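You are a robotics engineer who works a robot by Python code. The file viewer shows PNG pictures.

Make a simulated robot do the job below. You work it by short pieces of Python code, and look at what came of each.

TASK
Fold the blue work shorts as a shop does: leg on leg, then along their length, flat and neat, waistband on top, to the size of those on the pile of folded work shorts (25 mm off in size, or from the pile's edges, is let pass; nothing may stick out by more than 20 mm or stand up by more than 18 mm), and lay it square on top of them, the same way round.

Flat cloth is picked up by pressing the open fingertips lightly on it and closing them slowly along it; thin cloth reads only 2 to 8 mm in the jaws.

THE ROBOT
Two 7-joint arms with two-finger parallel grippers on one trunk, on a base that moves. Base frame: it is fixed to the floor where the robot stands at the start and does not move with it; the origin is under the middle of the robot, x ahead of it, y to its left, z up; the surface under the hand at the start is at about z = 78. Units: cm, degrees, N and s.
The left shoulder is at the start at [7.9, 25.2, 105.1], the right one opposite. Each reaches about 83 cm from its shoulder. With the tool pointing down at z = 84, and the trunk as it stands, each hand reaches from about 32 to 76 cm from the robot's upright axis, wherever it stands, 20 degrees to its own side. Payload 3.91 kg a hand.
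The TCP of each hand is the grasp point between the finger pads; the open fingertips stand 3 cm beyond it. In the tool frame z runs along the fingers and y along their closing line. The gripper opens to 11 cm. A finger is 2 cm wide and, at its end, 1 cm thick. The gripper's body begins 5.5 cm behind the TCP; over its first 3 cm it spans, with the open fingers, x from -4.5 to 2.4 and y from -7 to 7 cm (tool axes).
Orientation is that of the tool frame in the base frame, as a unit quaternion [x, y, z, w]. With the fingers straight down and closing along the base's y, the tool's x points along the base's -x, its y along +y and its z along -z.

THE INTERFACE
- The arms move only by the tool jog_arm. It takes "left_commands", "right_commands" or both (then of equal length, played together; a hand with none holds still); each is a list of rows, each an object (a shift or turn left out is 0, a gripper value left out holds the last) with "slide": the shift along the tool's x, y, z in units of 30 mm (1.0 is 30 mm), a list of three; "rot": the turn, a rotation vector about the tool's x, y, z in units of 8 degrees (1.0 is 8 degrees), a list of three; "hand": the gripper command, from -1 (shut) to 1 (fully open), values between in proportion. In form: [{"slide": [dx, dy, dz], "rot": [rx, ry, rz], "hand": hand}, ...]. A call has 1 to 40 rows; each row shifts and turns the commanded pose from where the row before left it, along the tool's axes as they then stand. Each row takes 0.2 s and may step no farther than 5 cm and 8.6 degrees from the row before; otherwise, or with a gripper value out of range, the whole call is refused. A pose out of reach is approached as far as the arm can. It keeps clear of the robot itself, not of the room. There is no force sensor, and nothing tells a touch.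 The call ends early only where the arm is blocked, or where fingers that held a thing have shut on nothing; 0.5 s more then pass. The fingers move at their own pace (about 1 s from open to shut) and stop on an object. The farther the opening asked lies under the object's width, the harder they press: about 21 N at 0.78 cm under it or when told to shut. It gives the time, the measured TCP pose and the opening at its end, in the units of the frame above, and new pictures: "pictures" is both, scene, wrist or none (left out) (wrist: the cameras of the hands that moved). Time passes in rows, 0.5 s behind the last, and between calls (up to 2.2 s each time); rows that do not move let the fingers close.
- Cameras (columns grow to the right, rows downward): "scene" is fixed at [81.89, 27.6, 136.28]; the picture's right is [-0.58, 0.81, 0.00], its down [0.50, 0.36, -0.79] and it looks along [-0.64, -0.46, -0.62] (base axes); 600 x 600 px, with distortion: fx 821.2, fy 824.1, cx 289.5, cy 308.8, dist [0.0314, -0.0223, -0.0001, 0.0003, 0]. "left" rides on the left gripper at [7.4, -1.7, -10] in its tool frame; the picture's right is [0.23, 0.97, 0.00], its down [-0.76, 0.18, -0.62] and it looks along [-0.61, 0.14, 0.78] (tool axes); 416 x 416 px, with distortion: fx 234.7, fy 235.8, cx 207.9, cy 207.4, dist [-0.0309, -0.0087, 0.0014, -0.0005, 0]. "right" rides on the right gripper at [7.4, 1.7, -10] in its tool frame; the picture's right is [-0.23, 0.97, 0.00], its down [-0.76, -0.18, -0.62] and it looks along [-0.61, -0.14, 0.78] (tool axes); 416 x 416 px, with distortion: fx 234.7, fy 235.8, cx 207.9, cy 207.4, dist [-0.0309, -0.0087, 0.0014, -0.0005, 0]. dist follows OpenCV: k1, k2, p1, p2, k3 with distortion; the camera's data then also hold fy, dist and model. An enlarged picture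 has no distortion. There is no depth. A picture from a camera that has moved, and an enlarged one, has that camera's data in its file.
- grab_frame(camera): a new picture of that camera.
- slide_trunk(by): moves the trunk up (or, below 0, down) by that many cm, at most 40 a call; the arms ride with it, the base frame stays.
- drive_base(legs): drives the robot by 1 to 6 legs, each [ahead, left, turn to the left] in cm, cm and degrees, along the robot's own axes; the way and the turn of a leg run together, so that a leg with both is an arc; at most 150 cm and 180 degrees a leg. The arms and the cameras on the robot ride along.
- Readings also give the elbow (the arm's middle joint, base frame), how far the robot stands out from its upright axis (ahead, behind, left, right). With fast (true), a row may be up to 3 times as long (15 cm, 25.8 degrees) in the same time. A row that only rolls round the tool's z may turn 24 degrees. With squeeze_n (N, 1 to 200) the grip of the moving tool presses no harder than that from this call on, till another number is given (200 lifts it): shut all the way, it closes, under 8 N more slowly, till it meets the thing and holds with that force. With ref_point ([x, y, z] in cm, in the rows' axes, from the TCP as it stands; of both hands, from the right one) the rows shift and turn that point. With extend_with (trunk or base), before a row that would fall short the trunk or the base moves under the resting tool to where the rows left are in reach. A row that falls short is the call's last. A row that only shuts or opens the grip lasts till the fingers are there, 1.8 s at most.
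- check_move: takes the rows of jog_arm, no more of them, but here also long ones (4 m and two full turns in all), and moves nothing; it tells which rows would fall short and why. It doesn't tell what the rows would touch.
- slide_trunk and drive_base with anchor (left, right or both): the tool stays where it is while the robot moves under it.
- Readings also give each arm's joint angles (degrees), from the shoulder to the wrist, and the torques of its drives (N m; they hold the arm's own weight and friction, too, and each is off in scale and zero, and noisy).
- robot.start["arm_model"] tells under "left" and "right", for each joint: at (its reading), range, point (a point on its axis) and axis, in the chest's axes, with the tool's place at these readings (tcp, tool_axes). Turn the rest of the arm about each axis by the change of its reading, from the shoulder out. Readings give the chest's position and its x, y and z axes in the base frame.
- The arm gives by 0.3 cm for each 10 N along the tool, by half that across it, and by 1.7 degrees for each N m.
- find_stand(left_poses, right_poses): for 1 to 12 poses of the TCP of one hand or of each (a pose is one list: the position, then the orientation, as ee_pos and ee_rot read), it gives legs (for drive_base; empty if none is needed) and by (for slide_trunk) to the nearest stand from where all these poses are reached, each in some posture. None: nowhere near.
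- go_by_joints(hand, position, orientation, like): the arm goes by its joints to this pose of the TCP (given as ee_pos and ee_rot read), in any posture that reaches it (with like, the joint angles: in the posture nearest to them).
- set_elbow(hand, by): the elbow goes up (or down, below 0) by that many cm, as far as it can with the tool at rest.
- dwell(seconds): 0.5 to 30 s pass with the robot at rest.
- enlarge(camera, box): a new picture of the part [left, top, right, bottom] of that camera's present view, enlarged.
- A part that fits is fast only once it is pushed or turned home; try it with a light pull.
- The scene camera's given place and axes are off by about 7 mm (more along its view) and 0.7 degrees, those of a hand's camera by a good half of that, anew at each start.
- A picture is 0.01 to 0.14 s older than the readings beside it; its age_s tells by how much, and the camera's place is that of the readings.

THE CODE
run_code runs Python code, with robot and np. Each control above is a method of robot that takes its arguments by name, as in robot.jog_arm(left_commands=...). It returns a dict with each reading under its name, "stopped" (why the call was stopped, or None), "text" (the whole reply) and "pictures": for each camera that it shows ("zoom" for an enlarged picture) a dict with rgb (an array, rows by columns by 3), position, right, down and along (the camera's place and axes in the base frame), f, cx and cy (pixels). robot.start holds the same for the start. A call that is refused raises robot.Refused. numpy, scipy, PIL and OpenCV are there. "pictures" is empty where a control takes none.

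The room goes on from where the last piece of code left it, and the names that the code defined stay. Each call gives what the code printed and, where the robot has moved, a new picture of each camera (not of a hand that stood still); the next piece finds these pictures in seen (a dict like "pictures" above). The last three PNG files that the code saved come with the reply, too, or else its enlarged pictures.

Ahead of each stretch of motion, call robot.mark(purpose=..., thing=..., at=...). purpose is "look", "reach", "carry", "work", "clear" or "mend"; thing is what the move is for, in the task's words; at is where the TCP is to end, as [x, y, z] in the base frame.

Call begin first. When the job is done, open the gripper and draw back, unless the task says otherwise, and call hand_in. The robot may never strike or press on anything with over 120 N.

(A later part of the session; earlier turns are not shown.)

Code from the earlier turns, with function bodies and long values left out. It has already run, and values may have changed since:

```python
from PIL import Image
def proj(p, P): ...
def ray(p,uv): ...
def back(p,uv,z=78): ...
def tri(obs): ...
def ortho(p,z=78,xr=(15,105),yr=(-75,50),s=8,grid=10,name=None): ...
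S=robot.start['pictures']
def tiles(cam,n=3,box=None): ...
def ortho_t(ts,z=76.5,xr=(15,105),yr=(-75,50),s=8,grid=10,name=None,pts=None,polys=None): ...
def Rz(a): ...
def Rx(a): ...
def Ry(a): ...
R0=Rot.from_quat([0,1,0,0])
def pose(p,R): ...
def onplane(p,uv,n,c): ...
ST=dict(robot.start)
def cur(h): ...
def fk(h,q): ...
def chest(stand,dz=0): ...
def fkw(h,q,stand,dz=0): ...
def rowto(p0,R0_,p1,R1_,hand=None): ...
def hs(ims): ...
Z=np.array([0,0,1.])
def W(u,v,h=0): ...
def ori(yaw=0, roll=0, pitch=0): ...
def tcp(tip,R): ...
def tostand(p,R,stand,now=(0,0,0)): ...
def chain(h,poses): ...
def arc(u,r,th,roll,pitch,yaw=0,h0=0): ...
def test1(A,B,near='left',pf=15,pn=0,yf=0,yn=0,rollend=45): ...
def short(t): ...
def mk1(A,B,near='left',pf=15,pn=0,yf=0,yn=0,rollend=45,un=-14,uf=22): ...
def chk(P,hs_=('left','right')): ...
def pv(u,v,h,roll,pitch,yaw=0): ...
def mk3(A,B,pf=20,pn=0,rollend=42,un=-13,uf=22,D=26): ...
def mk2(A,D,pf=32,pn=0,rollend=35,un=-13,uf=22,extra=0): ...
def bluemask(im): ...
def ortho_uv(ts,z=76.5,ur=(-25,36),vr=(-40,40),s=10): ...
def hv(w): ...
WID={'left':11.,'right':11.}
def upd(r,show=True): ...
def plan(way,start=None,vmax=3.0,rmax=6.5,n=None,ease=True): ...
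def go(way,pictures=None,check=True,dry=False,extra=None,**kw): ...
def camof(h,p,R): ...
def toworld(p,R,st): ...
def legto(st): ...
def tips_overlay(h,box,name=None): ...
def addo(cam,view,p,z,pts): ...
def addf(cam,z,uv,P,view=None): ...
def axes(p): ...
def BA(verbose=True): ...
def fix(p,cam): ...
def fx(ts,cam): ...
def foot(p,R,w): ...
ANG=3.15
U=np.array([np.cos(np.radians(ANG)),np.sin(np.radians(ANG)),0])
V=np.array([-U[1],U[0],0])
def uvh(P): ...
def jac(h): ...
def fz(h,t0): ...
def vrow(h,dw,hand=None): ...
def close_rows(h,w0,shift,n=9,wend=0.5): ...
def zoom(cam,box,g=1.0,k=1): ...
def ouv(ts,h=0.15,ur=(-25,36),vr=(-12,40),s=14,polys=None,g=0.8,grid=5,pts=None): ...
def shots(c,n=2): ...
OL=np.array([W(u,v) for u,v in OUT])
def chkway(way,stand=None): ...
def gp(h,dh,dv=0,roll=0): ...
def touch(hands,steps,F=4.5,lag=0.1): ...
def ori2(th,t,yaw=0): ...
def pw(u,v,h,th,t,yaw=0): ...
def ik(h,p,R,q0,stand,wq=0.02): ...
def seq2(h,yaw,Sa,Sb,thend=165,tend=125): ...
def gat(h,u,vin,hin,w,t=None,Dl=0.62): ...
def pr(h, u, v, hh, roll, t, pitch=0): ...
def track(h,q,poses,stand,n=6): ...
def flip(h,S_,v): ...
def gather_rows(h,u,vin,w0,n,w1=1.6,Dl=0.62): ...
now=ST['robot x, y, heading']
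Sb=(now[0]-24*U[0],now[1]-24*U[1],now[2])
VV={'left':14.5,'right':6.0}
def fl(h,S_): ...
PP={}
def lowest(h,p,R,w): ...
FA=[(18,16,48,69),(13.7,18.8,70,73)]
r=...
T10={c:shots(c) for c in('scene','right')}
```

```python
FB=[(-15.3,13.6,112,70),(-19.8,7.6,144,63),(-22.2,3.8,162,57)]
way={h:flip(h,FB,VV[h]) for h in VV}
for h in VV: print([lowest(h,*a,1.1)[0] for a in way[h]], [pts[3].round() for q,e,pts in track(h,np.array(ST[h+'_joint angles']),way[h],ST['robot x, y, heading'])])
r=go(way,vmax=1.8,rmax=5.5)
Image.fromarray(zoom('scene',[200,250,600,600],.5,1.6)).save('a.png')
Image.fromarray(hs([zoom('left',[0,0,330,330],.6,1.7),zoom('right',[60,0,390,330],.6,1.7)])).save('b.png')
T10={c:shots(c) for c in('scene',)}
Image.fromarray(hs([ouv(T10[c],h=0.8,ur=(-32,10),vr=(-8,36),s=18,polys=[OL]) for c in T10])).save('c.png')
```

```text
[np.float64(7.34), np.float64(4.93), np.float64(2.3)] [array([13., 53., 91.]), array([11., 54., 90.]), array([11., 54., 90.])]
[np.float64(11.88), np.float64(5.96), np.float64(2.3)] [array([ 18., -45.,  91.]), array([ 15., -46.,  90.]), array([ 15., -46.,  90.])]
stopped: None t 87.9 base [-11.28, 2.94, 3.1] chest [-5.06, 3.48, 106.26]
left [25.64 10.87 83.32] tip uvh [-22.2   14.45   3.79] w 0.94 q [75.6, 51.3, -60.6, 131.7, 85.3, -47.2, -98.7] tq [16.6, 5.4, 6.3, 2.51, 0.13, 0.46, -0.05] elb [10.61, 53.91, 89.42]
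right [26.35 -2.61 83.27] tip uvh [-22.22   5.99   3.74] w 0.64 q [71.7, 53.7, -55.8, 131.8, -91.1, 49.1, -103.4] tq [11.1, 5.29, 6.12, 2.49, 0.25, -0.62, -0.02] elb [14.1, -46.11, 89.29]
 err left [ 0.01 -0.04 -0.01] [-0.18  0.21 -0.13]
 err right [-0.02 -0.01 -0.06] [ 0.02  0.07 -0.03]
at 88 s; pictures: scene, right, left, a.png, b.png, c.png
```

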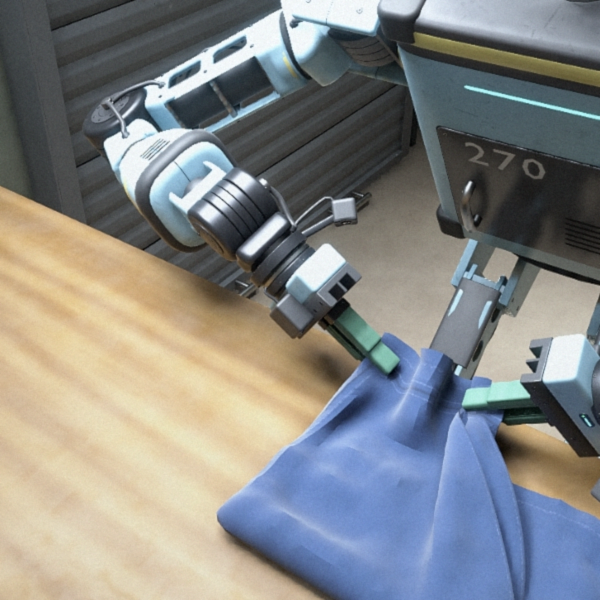

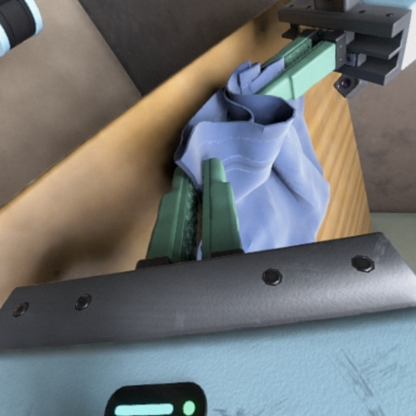

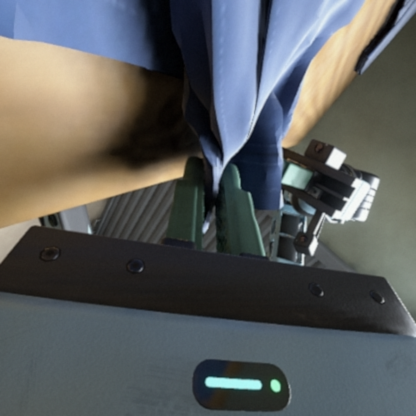

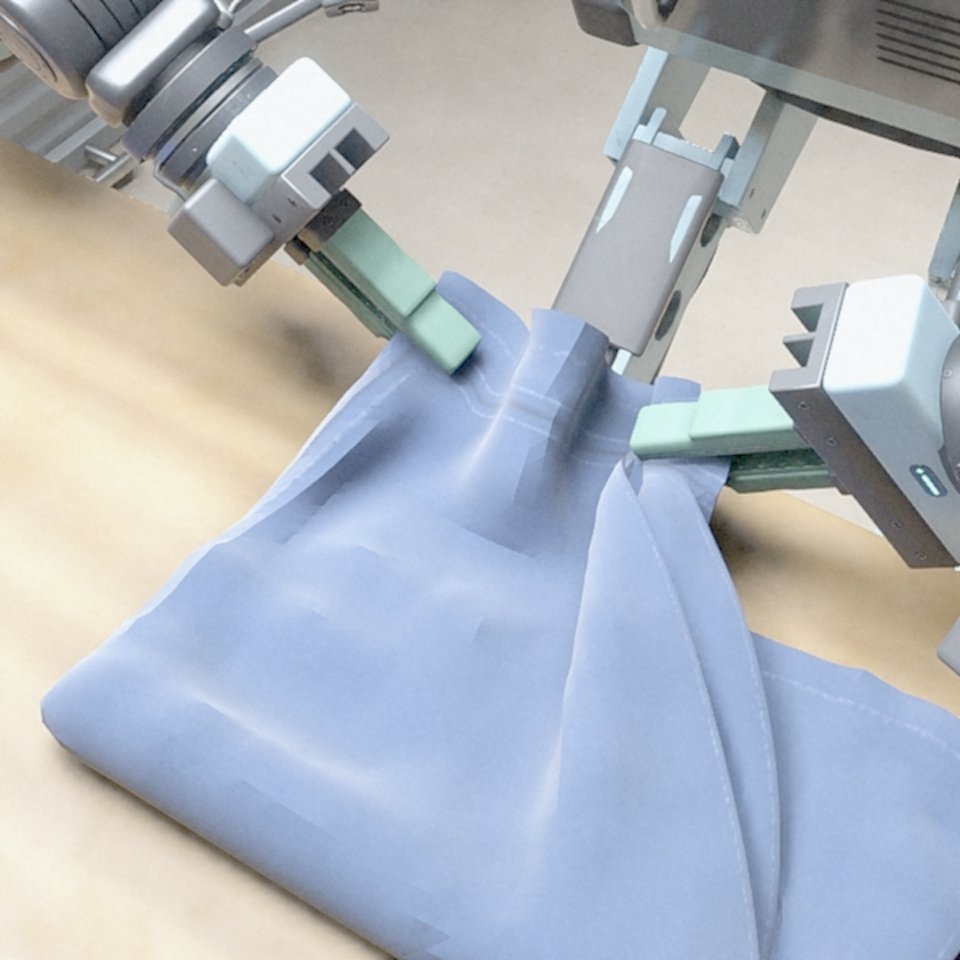

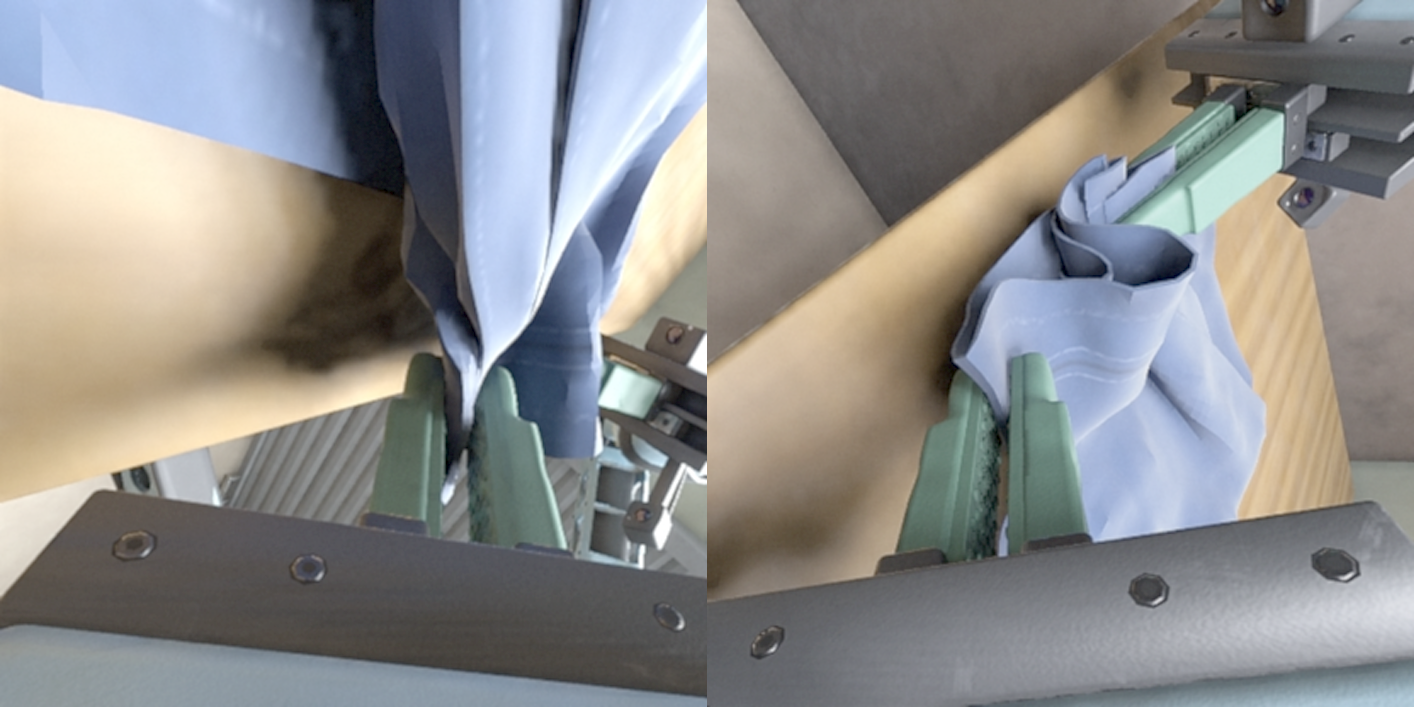

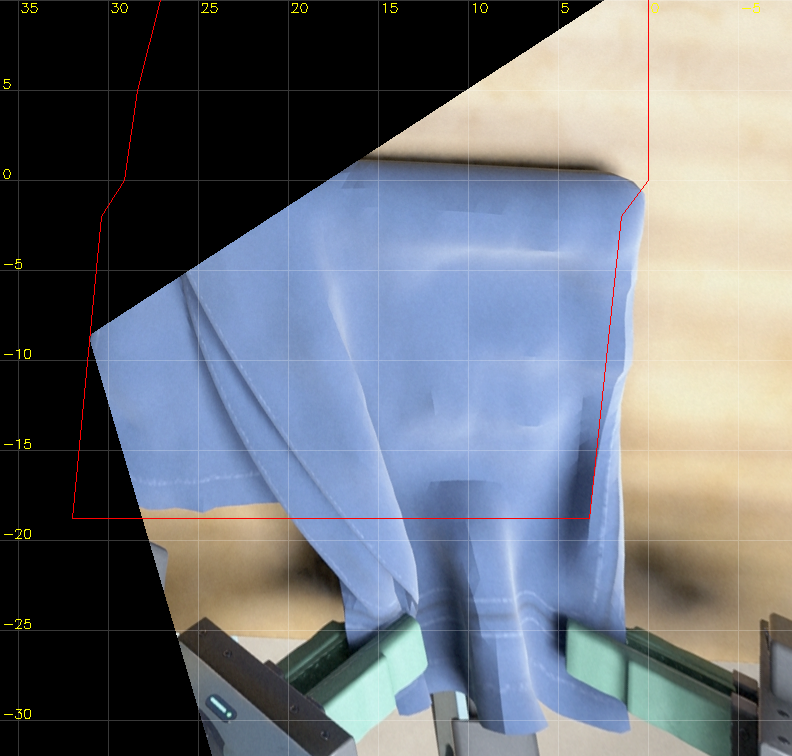

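```python
rows=[{'hand':-1.0}]*2+[vrow('right',-V*0.5+np.array([0,0,-0.04]),-1.0) for i in range(7)]
r=upd(robot.jog_arm(right_commands=rows,squeeze_n=1.5))
Image.fromarray(zoom('scene',[300,280,560,540],.5,1.6)).save('a.png')
Image.fromarray(hs([zoom('left',[100,60,330,290],.6,1.7),zoom('right',[120,20,350,250],.6,1.7)])).save('b.png')
```

```text
stopped: None t 90.4 base [-11.28, 2.94, 3.1] chest [-5.07, 3.47, 106.26]
left [25.65 10.83 83.34] tip uvh [-22.19  14.41   3.81] w 0.92 q [75.6, 51.3, -60.6, 131.7, 85.3, -47.2, -98.7] tq [16.89, 6.5, 6.44, 2.8, 0.07, 0.42, -0.11] elb [10.7, 53.91, 89.39]
right [26.48 -6.13 83.06] tip uvh [-22.29   2.47   3.53] w 0.56 q [68.7, 60.0, -52.7, 131.7, -83.3, 48.1, -112.2] tq [10.05, 6.44, 6.34, 1.53, 0.4, -0.46, -0.03] elb [11.7, -48.57, 91.11]
at 91 s; pictures: scene, right, a.png, b.png
```

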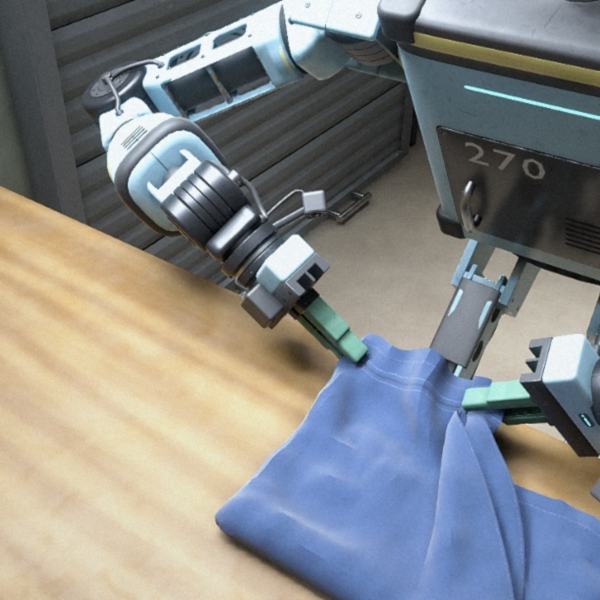

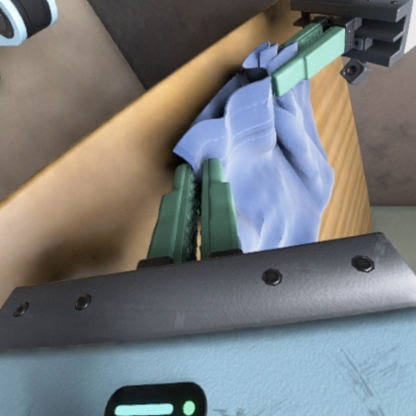

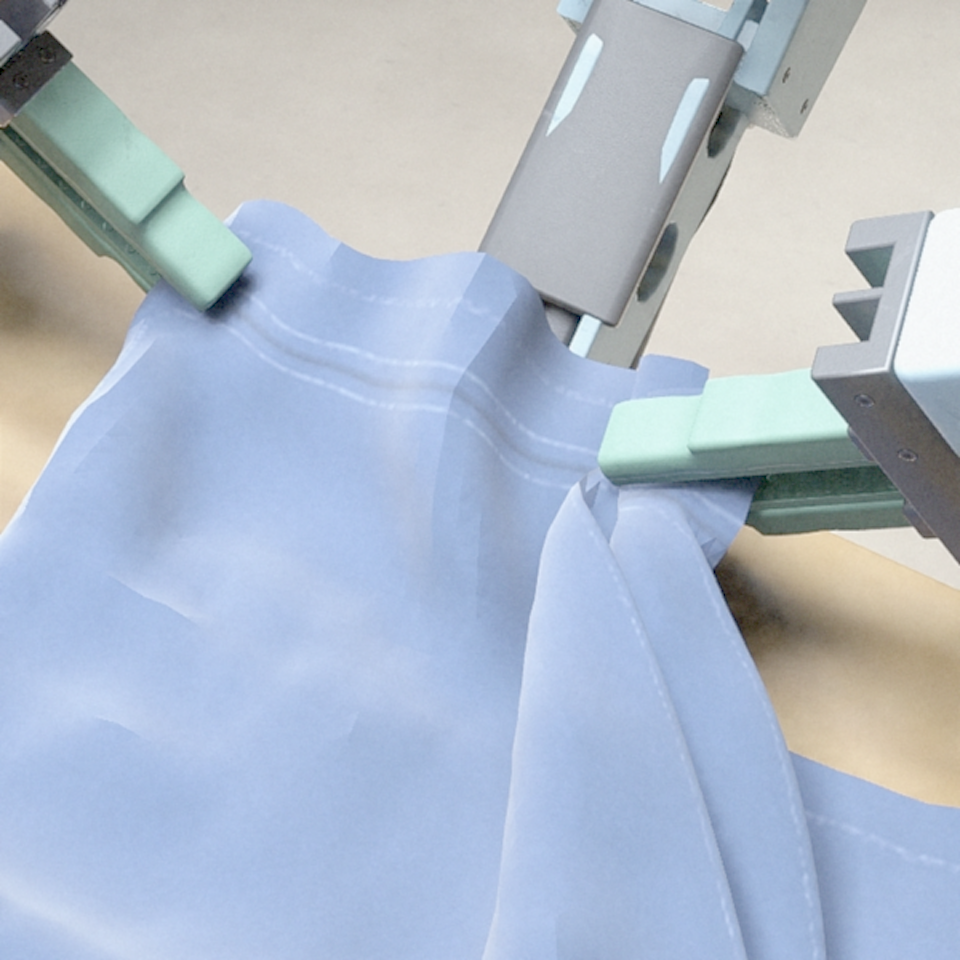

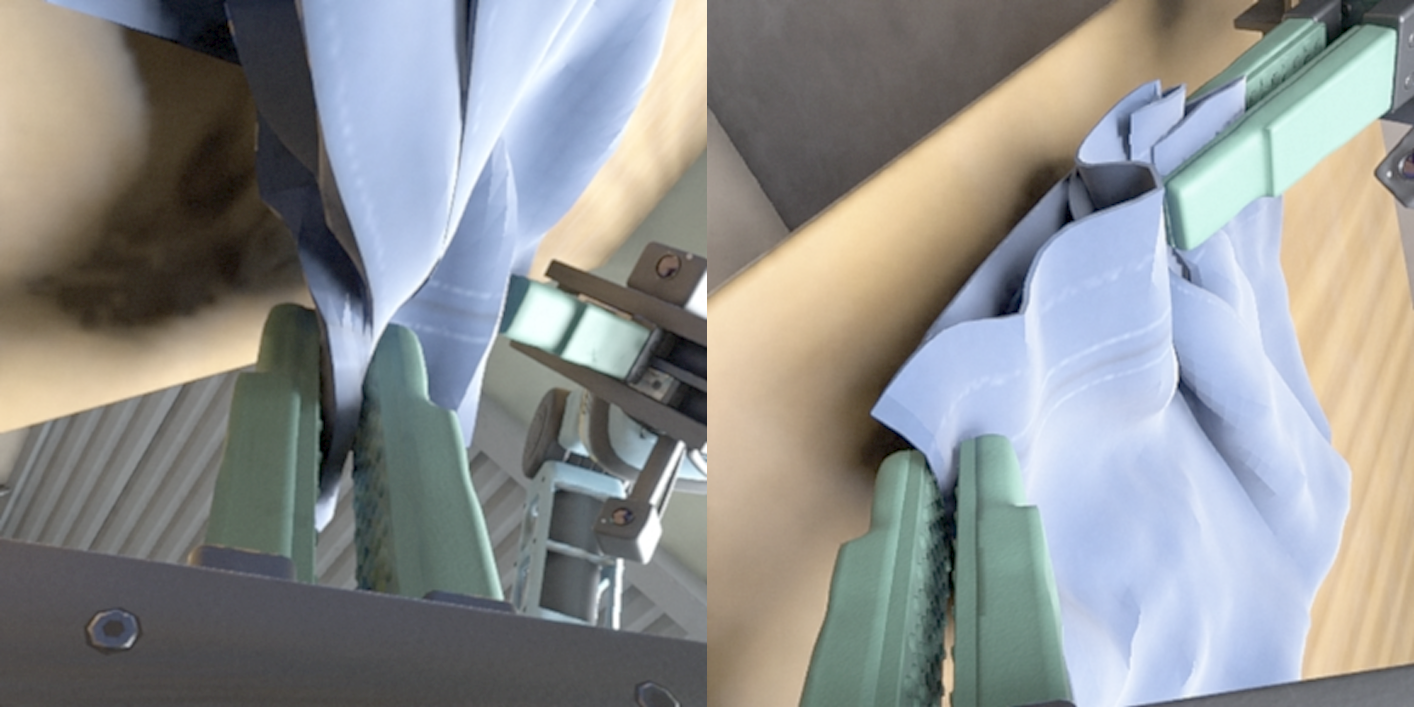

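```python
r=upd(robot.jog_arm(right_commands=[{'hand':-1.0}],squeeze_n=9),False); print(r['stopped'],ST['right_width'])
if ST['right_width']>0.1:
    rows=[{'hand':-1.0}]*2+[vrow('left',V*0.5+np.array([0,0,-0.04]),-1.0) for i in range(8)]
    r=upd(robot.jog_arm(left_commands=rows,squeeze_n=1.5))
Image.fromarray(zoom('scene',[300,280,580,560],.5,1.6)).save('a.png')
Image.fromarray(hs([zoom('left',[100,40,330,270],.6,1.7),zoom('right',[120,20,350,250],.6,1.7)])).save('b.png')
```

```text
None 0.42
stopped: None t 94.2 base [-11.28, 2.94, 3.1] chest [-5.07, 3.47, 106.26]
left [25.38 14.83 83.01] tip uvh [-22.24  18.41   3.5 ] w 0.64 q [72.4, 58.7, -57.6, 132.0, 94.1, -45.6, -108.6] tq [15.03, 8.56, 6.51, 1.8, 0.07, 0.25, -0.2] elb [7.5, 56.52, 91.21]
right [26.52 -6.05 83.04] tip uvh [-22.25   2.55   3.5 ] w 0.36 q [68.9, 59.7, -52.9, 131.5, -83.4, 48.4, -111.7] tq [11.23, 7.61, 6.48, 1.8, 0.22, -0.22, -0.01] elb [11.9, -48.4, 91.01]
at 94 s; pictures: scene, left, a.png, b.png
```

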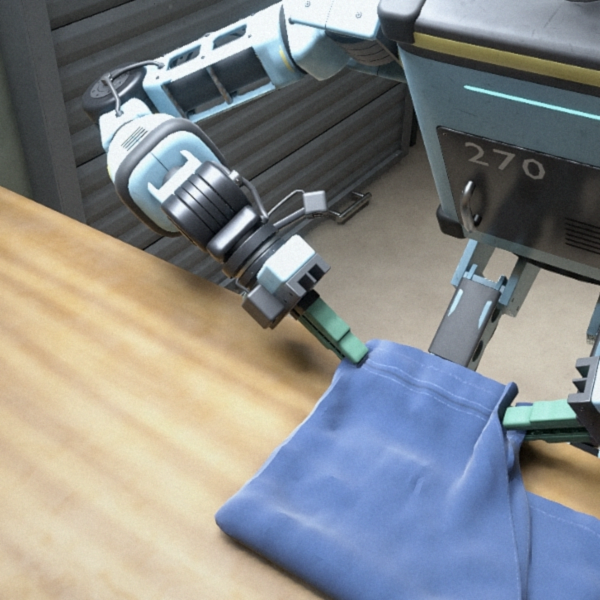

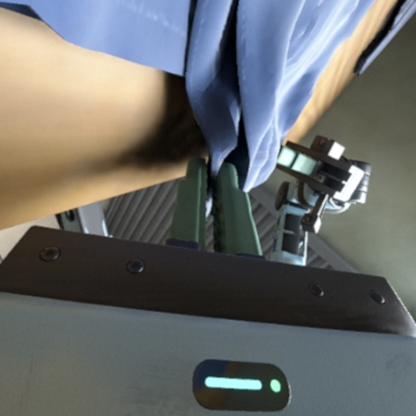

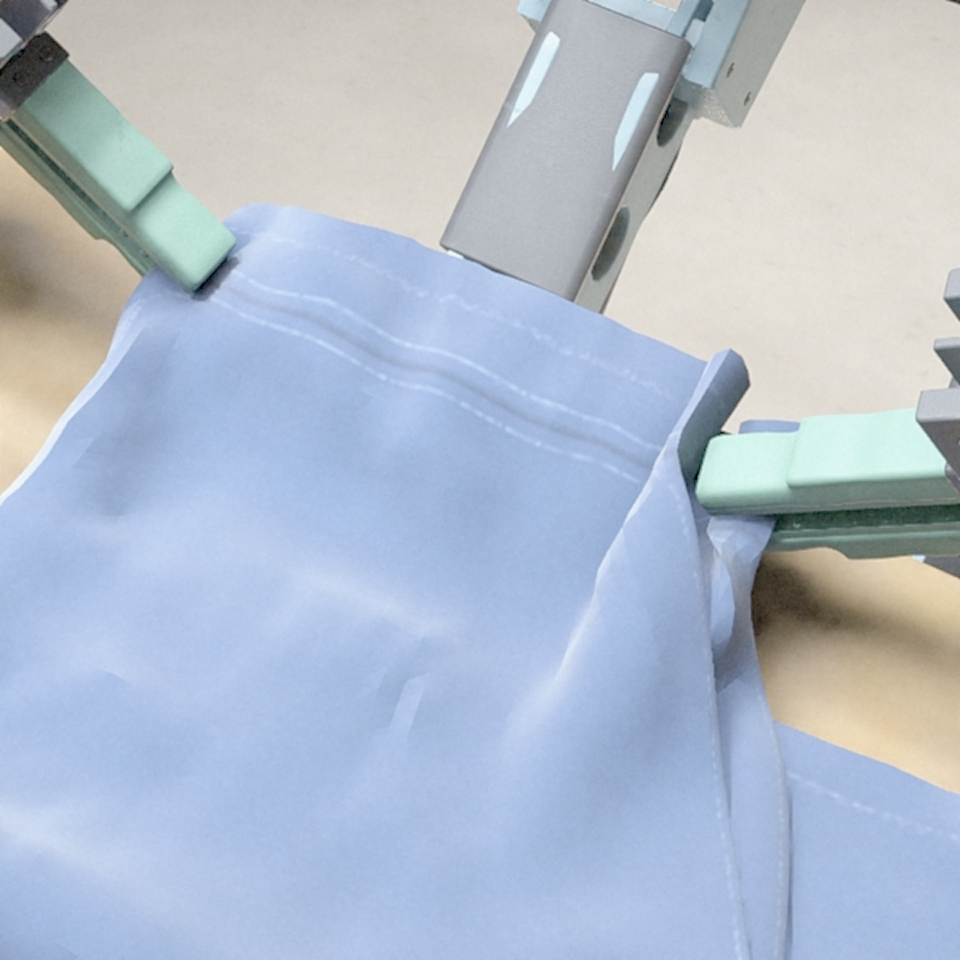

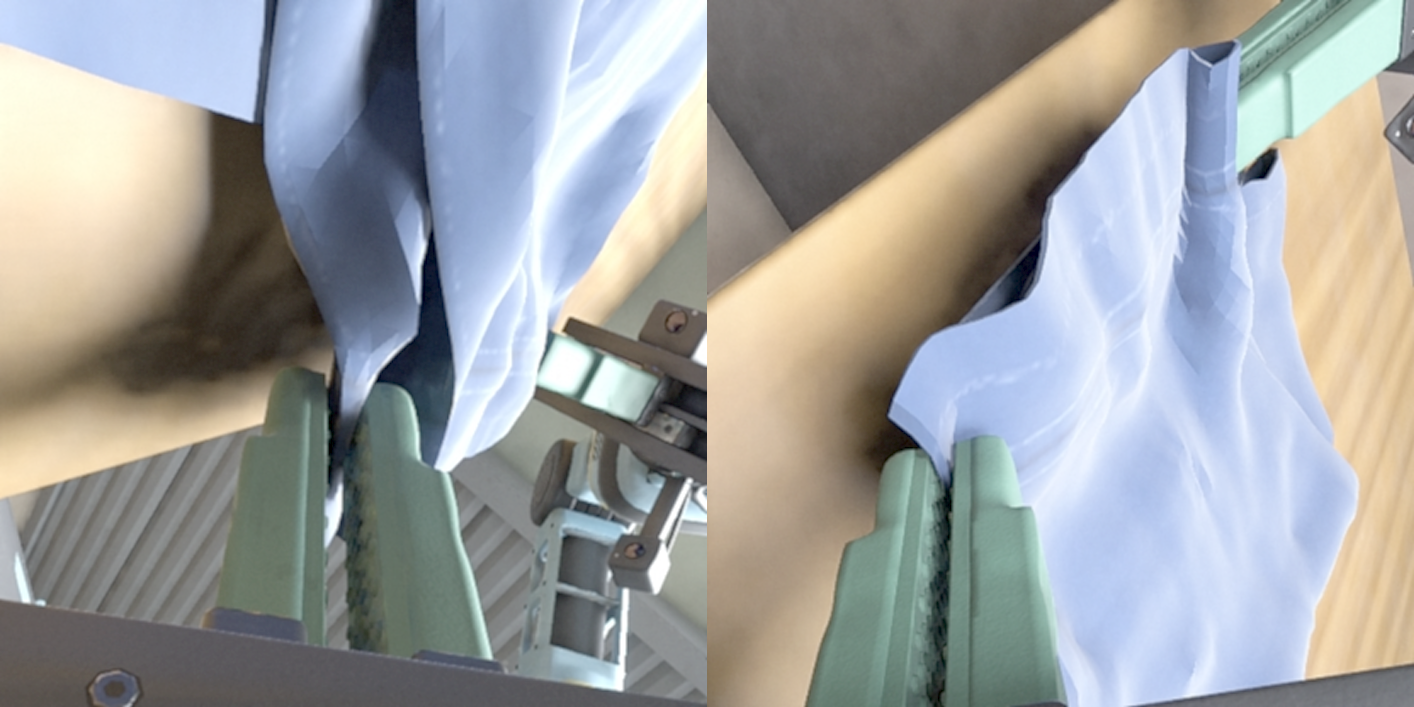

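```python
now=ST['robot x, y, heading']
def shift(h,d): p,R=cur(h); return (p+np.array(d),R)
way={h:[shift(h,-U*6.0+Z*-0.4)] for h in VV}
for h in VV: print(h,[(q.round(),round(e,2),pts[3].round(),pts[5].round()) for q,e,pts in track(h,np.array(ST[h+'_joint angles']),way[h],now)])
go(way,dry=True,vmax=1.0)
T10={c:shots(c) for c in('scene','right')}
Image.fromarray(hs([ouv(T10[c],h=0.8,ur=(-32,10),vr=(-8,36),s=18,polys=[OL]) for c in T10])).save('c.png')
print(back(fix(S['scene'],'scene'),[(0,187),(300,322),(599,459)],77.65))
```

```text
left [(array([  67.,   64.,  -59.,  142.,   86.,  -41., -102.]), np.float64(0.0), array([ 4., 58., 92.]), array([19., 31., 93.]))]
right [(array([  64.,   66.,  -54.,  142.,  -91.,   43., -106.]), np.float64(0.0), array([  9., -51.,  92.]), array([ 21., -22.,  93.]))]
CHECK: 9 rows every row is in reach
[[ 21.54210787 -67.42895784  77.65      ]
 [ 21.1894401  -14.8445303   77.65      ]
 [ 21.25636006  19.82309049  77.65      ]]
at 94 s; pictures: scene, c.png
```

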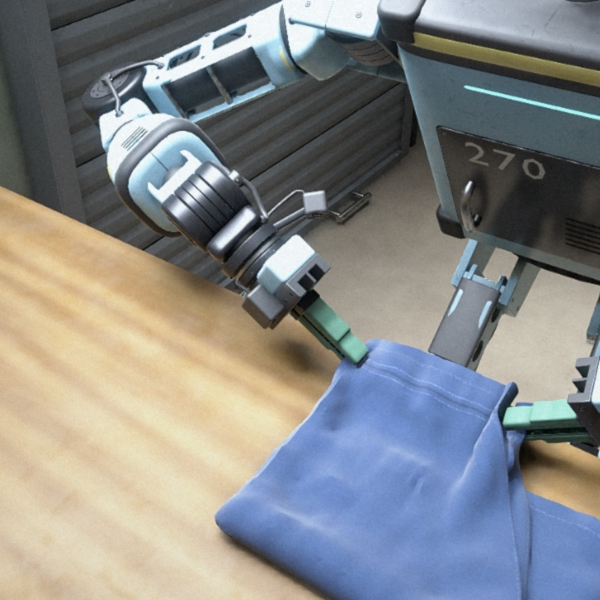

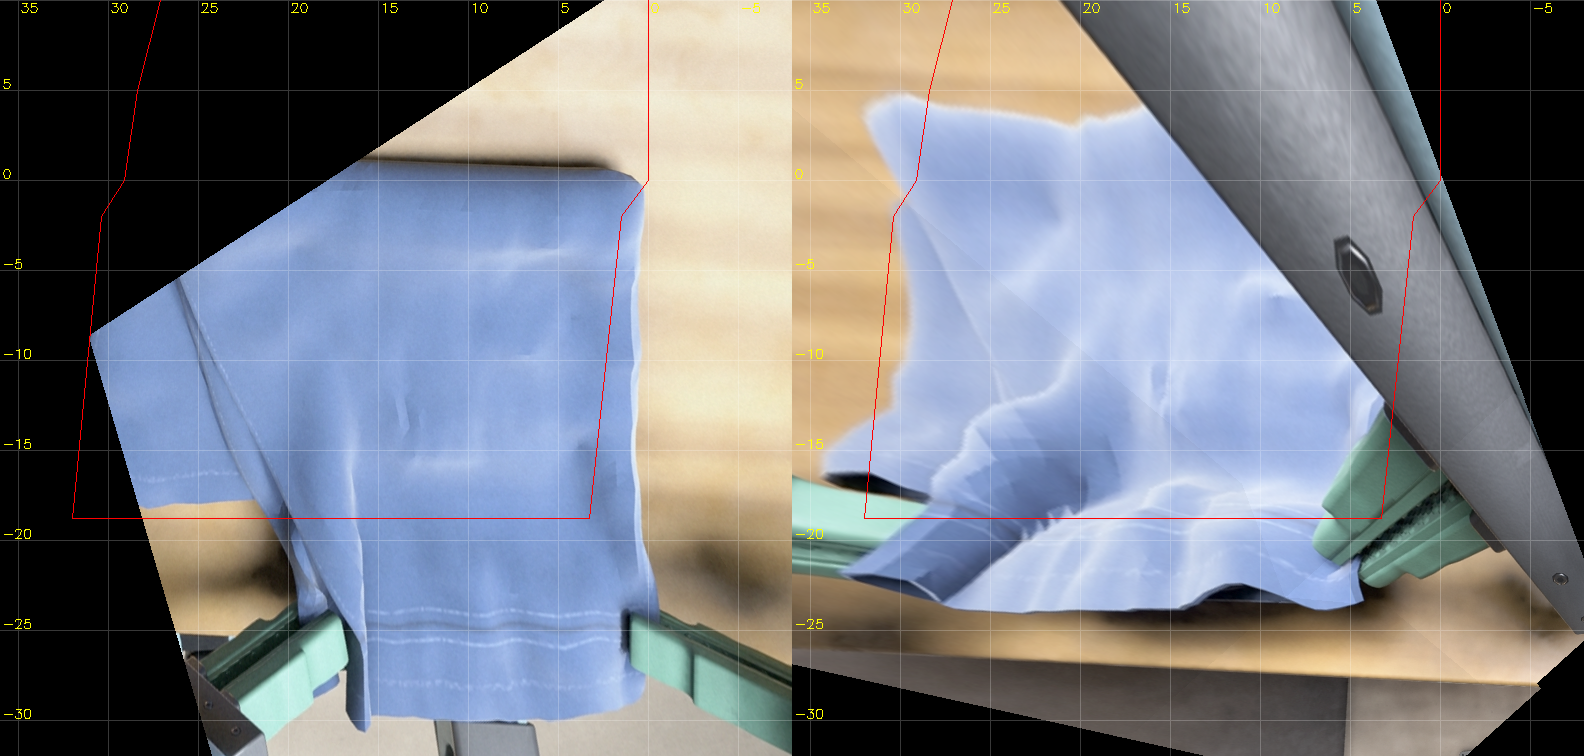

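```python
way={h:[shift(h,-U*6.0+Z*-1.0)] for h in VV}
rows,_=plan(way,vmax=0.9)
for k in rows: rows[k]=[{'hand':-1.0}]+rows[k]
print(robot.check_move(**rows)['text'],[lowest(h,*way[h][0],0.6) for h in VV])
r=upd(robot.jog_arm(**rows,squeeze_n=7))
Image.fromarray(zoom('scene',[220,260,600,600],.5,1.6)).save('a.png')
T10={c:shots(c) for c in('scene','right')}
Image.fromarray(hs([ouv(T10[c],h=0.8,ur=(-36,6),vr=(-8,36),s=18,polys=[OL]) for c in T10])).save('c.png')
```

```text
every row is in reach [(np.float64(1.19), [1, -1.3, 3]), (np.float64(1.21), [-1, -1.3, 3])]
stopped: None t 96.7 base [-11.28, 2.94, 3.1] chest [-5.05, 3.5, 106.19]
left [19.44 14.54 82.01] tip uvh [-28.18  18.46   2.48] w 0.56 q [68.0, 64.1, -61.1, 142.1, 83.9, -40.2, -101.6] tq [12.15, 9.97, 4.8, 2.86, 0.1, 0.26, -0.02] elb [4.69, 58.09, 92.09]
right [20.54 -6.3  82.05] tip uvh [-28.23   2.63   2.52] w 0.36 q [63.8, 65.9, -56.0, 141.7, -91.4, 41.5, -107.1] tq [8.3, 6.96, 5.14, 2.3, 0.15, -0.32, 0.11] elb [9.0, -50.39, 92.41]
at 97 s; pictures: scene, right, left, a.png, c.png
```

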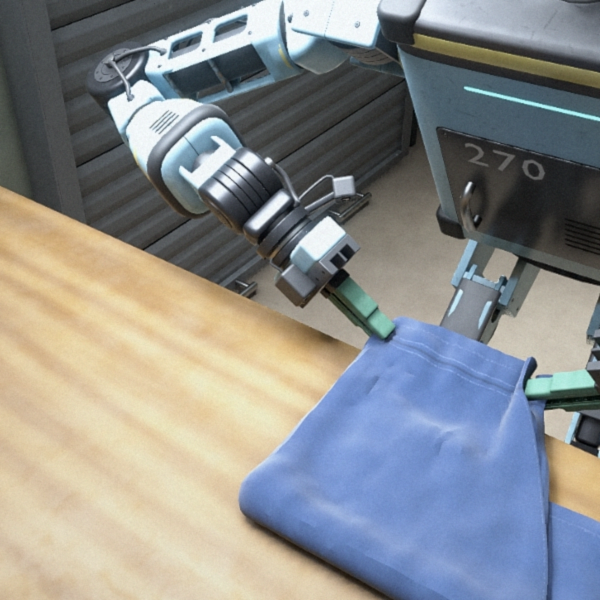

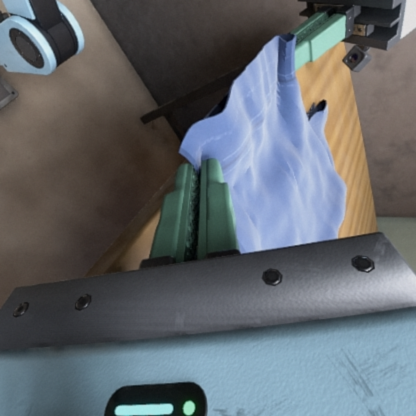

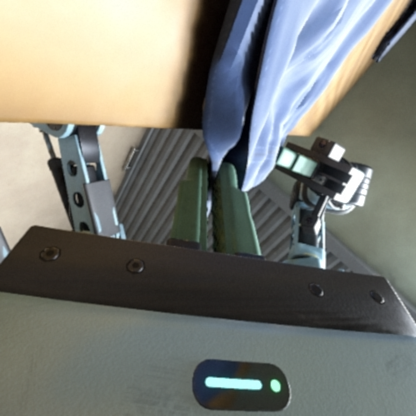

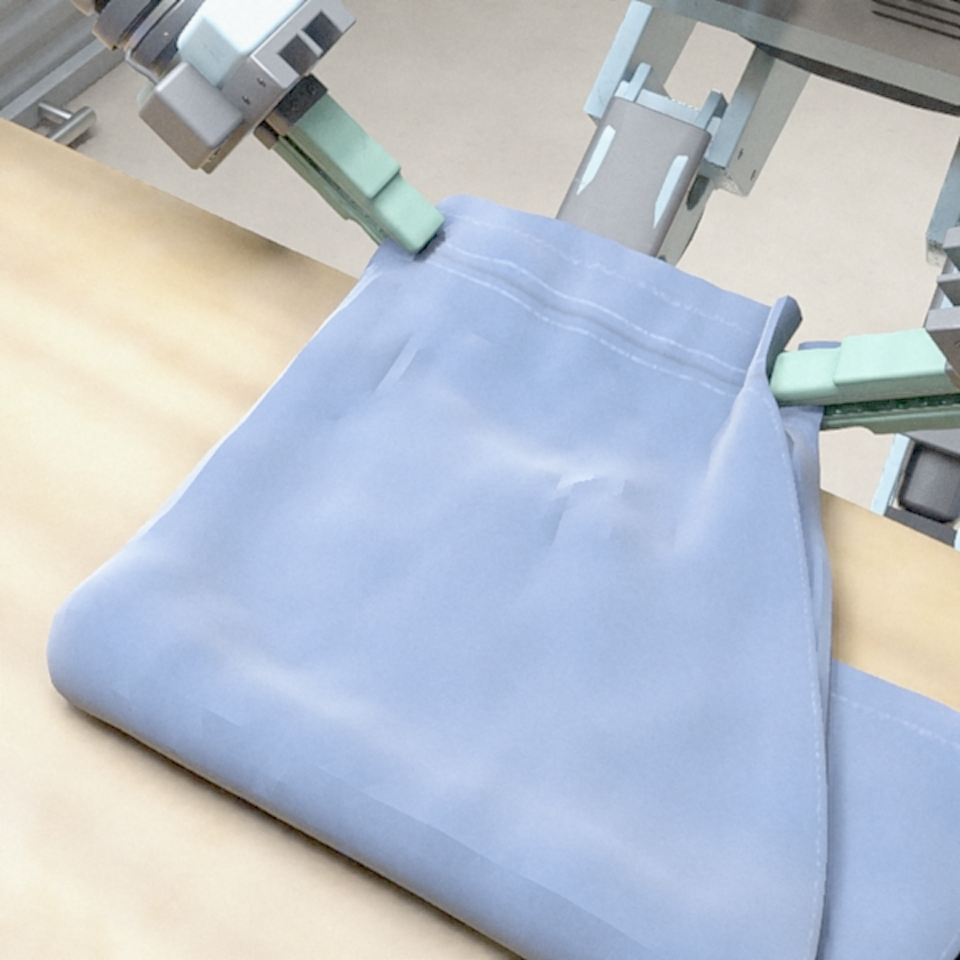

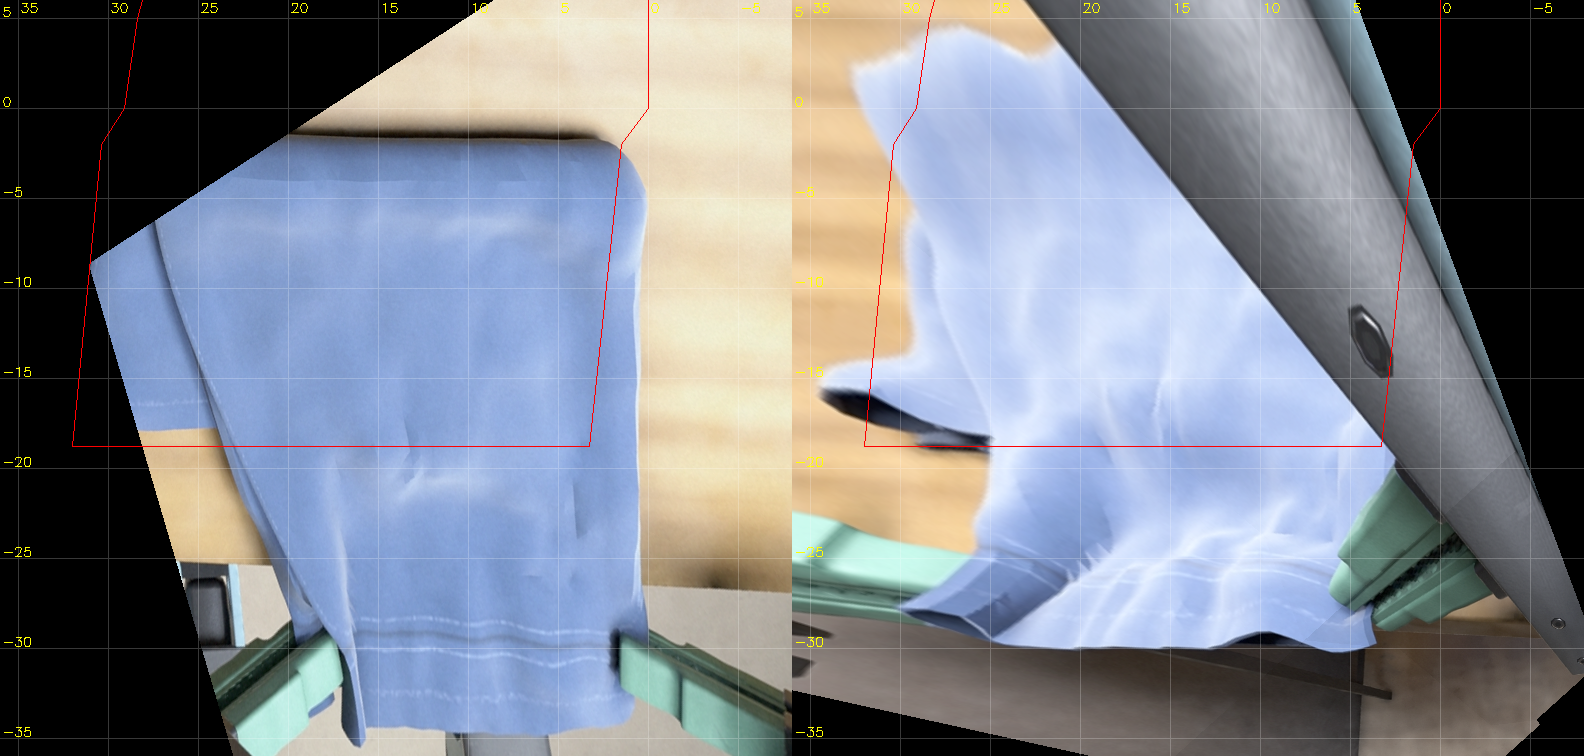

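```python
def pf_(u,v,h,t=0,yaw=-90,lean=0):
    # closing line along u; t>0: hand leans to the far side (fingers point back); lean>0: hand leans to +v
    R=Rz(ANG)*Rx(-lean)*Ry(t)*Rz(yaw)*R0; return tcp(W(u,v,h),R),R
print(pf_(0,0,0,20)[1].apply(np.eye(3)).round(2))
robot.mark(purpose='clear',thing='blue work shorts, waistband',at=[float(v) for v in pr('left',-24,27,8,150,45)[0]])
rows=[vrow('left',V*0.45+np.array([0,0,-0.05]),-1.0) for i in range(4)]
r=upd(robot.jog_arm(left_commands=rows,squeeze_n=1.5),False); print(r['stopped'],ST['left_width'],ST['right_width'])
WID.update(left=0.6,right=0.5)
way={'left':[(*pr('left',-28,21.6,3.4,162,56),2.6),(*pr('left',-26.5,24.5,6,156,50),4.0),(*pr('left',-18,26.5,12,125,26),5.2),(*pf_(-5,25.5,9,8),6.0)],
     'right':[(*pr('right',-28,1.2,3.6,162,56),2.6),(*pr('right',-26.5,-1.5,6,156,50),4.0),(*pr('right',-18,0,12,125,26),5.2),(*pf_(-5,5,9,8),6.0)]}
for h in way: print(h,[lowest(h,a[0],a[1],a[2])[0] for a in way[h]],[(q.round().tolist(),pts[3].round().tolist()) for q,e,pts in track(h,np.array(ST[h+'_joint angles']),[a[:2] for a in way[h]],ST['robot x, y, heading'])])
go(way,dry=True)
Image.fromarray(zoom('scene',[340,280,600,540],.5,1.4)).save('a.png')
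```

```text
[[-0.05  1.    0.  ]
 [ 0.94  0.05 -0.34]
 [-0.34 -0.02 -0.94]]
None 0.4 0.36
left [np.float64(1.33), np.float64(3.59), np.float64(10.74), np.float64(8.44)] [([68.0, 71.0, -58.0, 142.0, 94.0, -40.0, -110.0], [2.0, 60.0, 95.0]), ([75.0, 74.0, -55.0, 142.0, 100.0, -49.0, -102.0], [2.0, 60.0, 98.0]), ([103.0, 55.0, -57.0, 127.0, 99.0, -85.0, -55.0], [14.0, 55.0, 99.0]), ([116.0, 27.0, -73.0, 86.0, 90.0, -107.0, -31.0], [25.0, 43.0, 102.0])]
right [np.float64(1.53), np.float64(3.59), np.float64(10.74), np.float64(8.44)] [([65.0, 69.0, -54.0, 142.0, -88.0, 42.0, -108.0], [9.0, -51.0, 94.0]), ([72.0, 71.0, -51.0, 142.0, -82.0, 51.0, -99.0], [9.0, -52.0, 96.0]), ([102.0, 46.0, -57.0, 126.0, -85.0, 87.0, -48.0], [23.0, -43.0, 98.0]), ([116.0, 15.0, -74.0, 78.0, -92.0, 107.0, -27.0], [31.0, -26.0, 102.0])]
CHECK: 18 rows every row is in reach
at 99 s; pictures: scene, left, a.png
```

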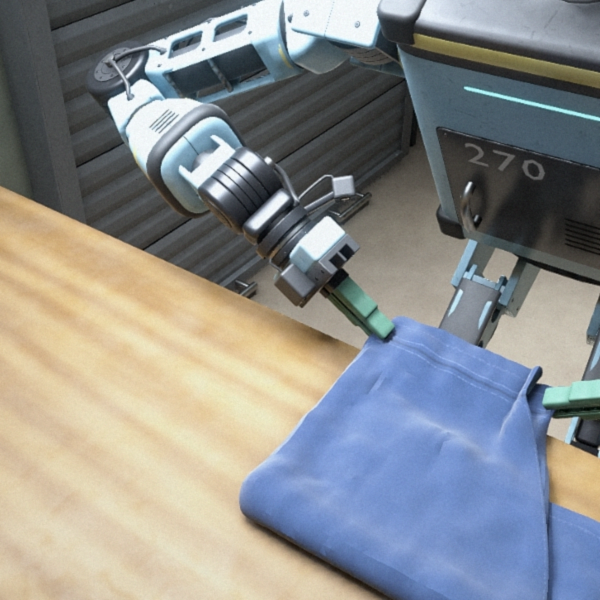

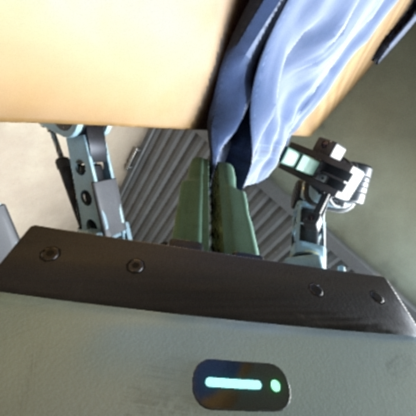

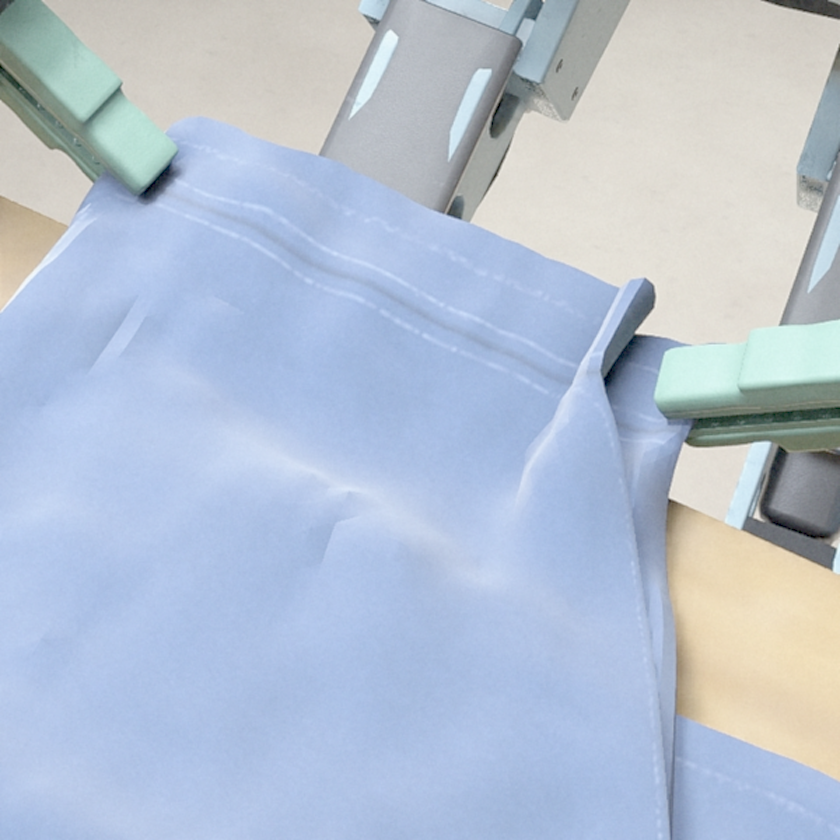

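```python
Image.fromarray(hs([zoom('right',[255,10,345,100],.6,1.7),zoom('left',[170,90,290,210],.6,1.7)])).save('a.png')
Image.fromarray(zoom('scene',[490,350,590,450],.5,1.4)).save('b.png')
zr=robot.enlarge(camera='right',box=[255,10,345,100])['pictures']['zoom']; zs=robot.enlarge(camera='scene',box=[490,350,590,450])['pictures']['zoom']
Image.fromarray(hs([zoom('right',[0,0,416,416],.7,1.7)])).save('c.png')
```

```text
at 99 s; pictures: a.png, b.png, c.png
```

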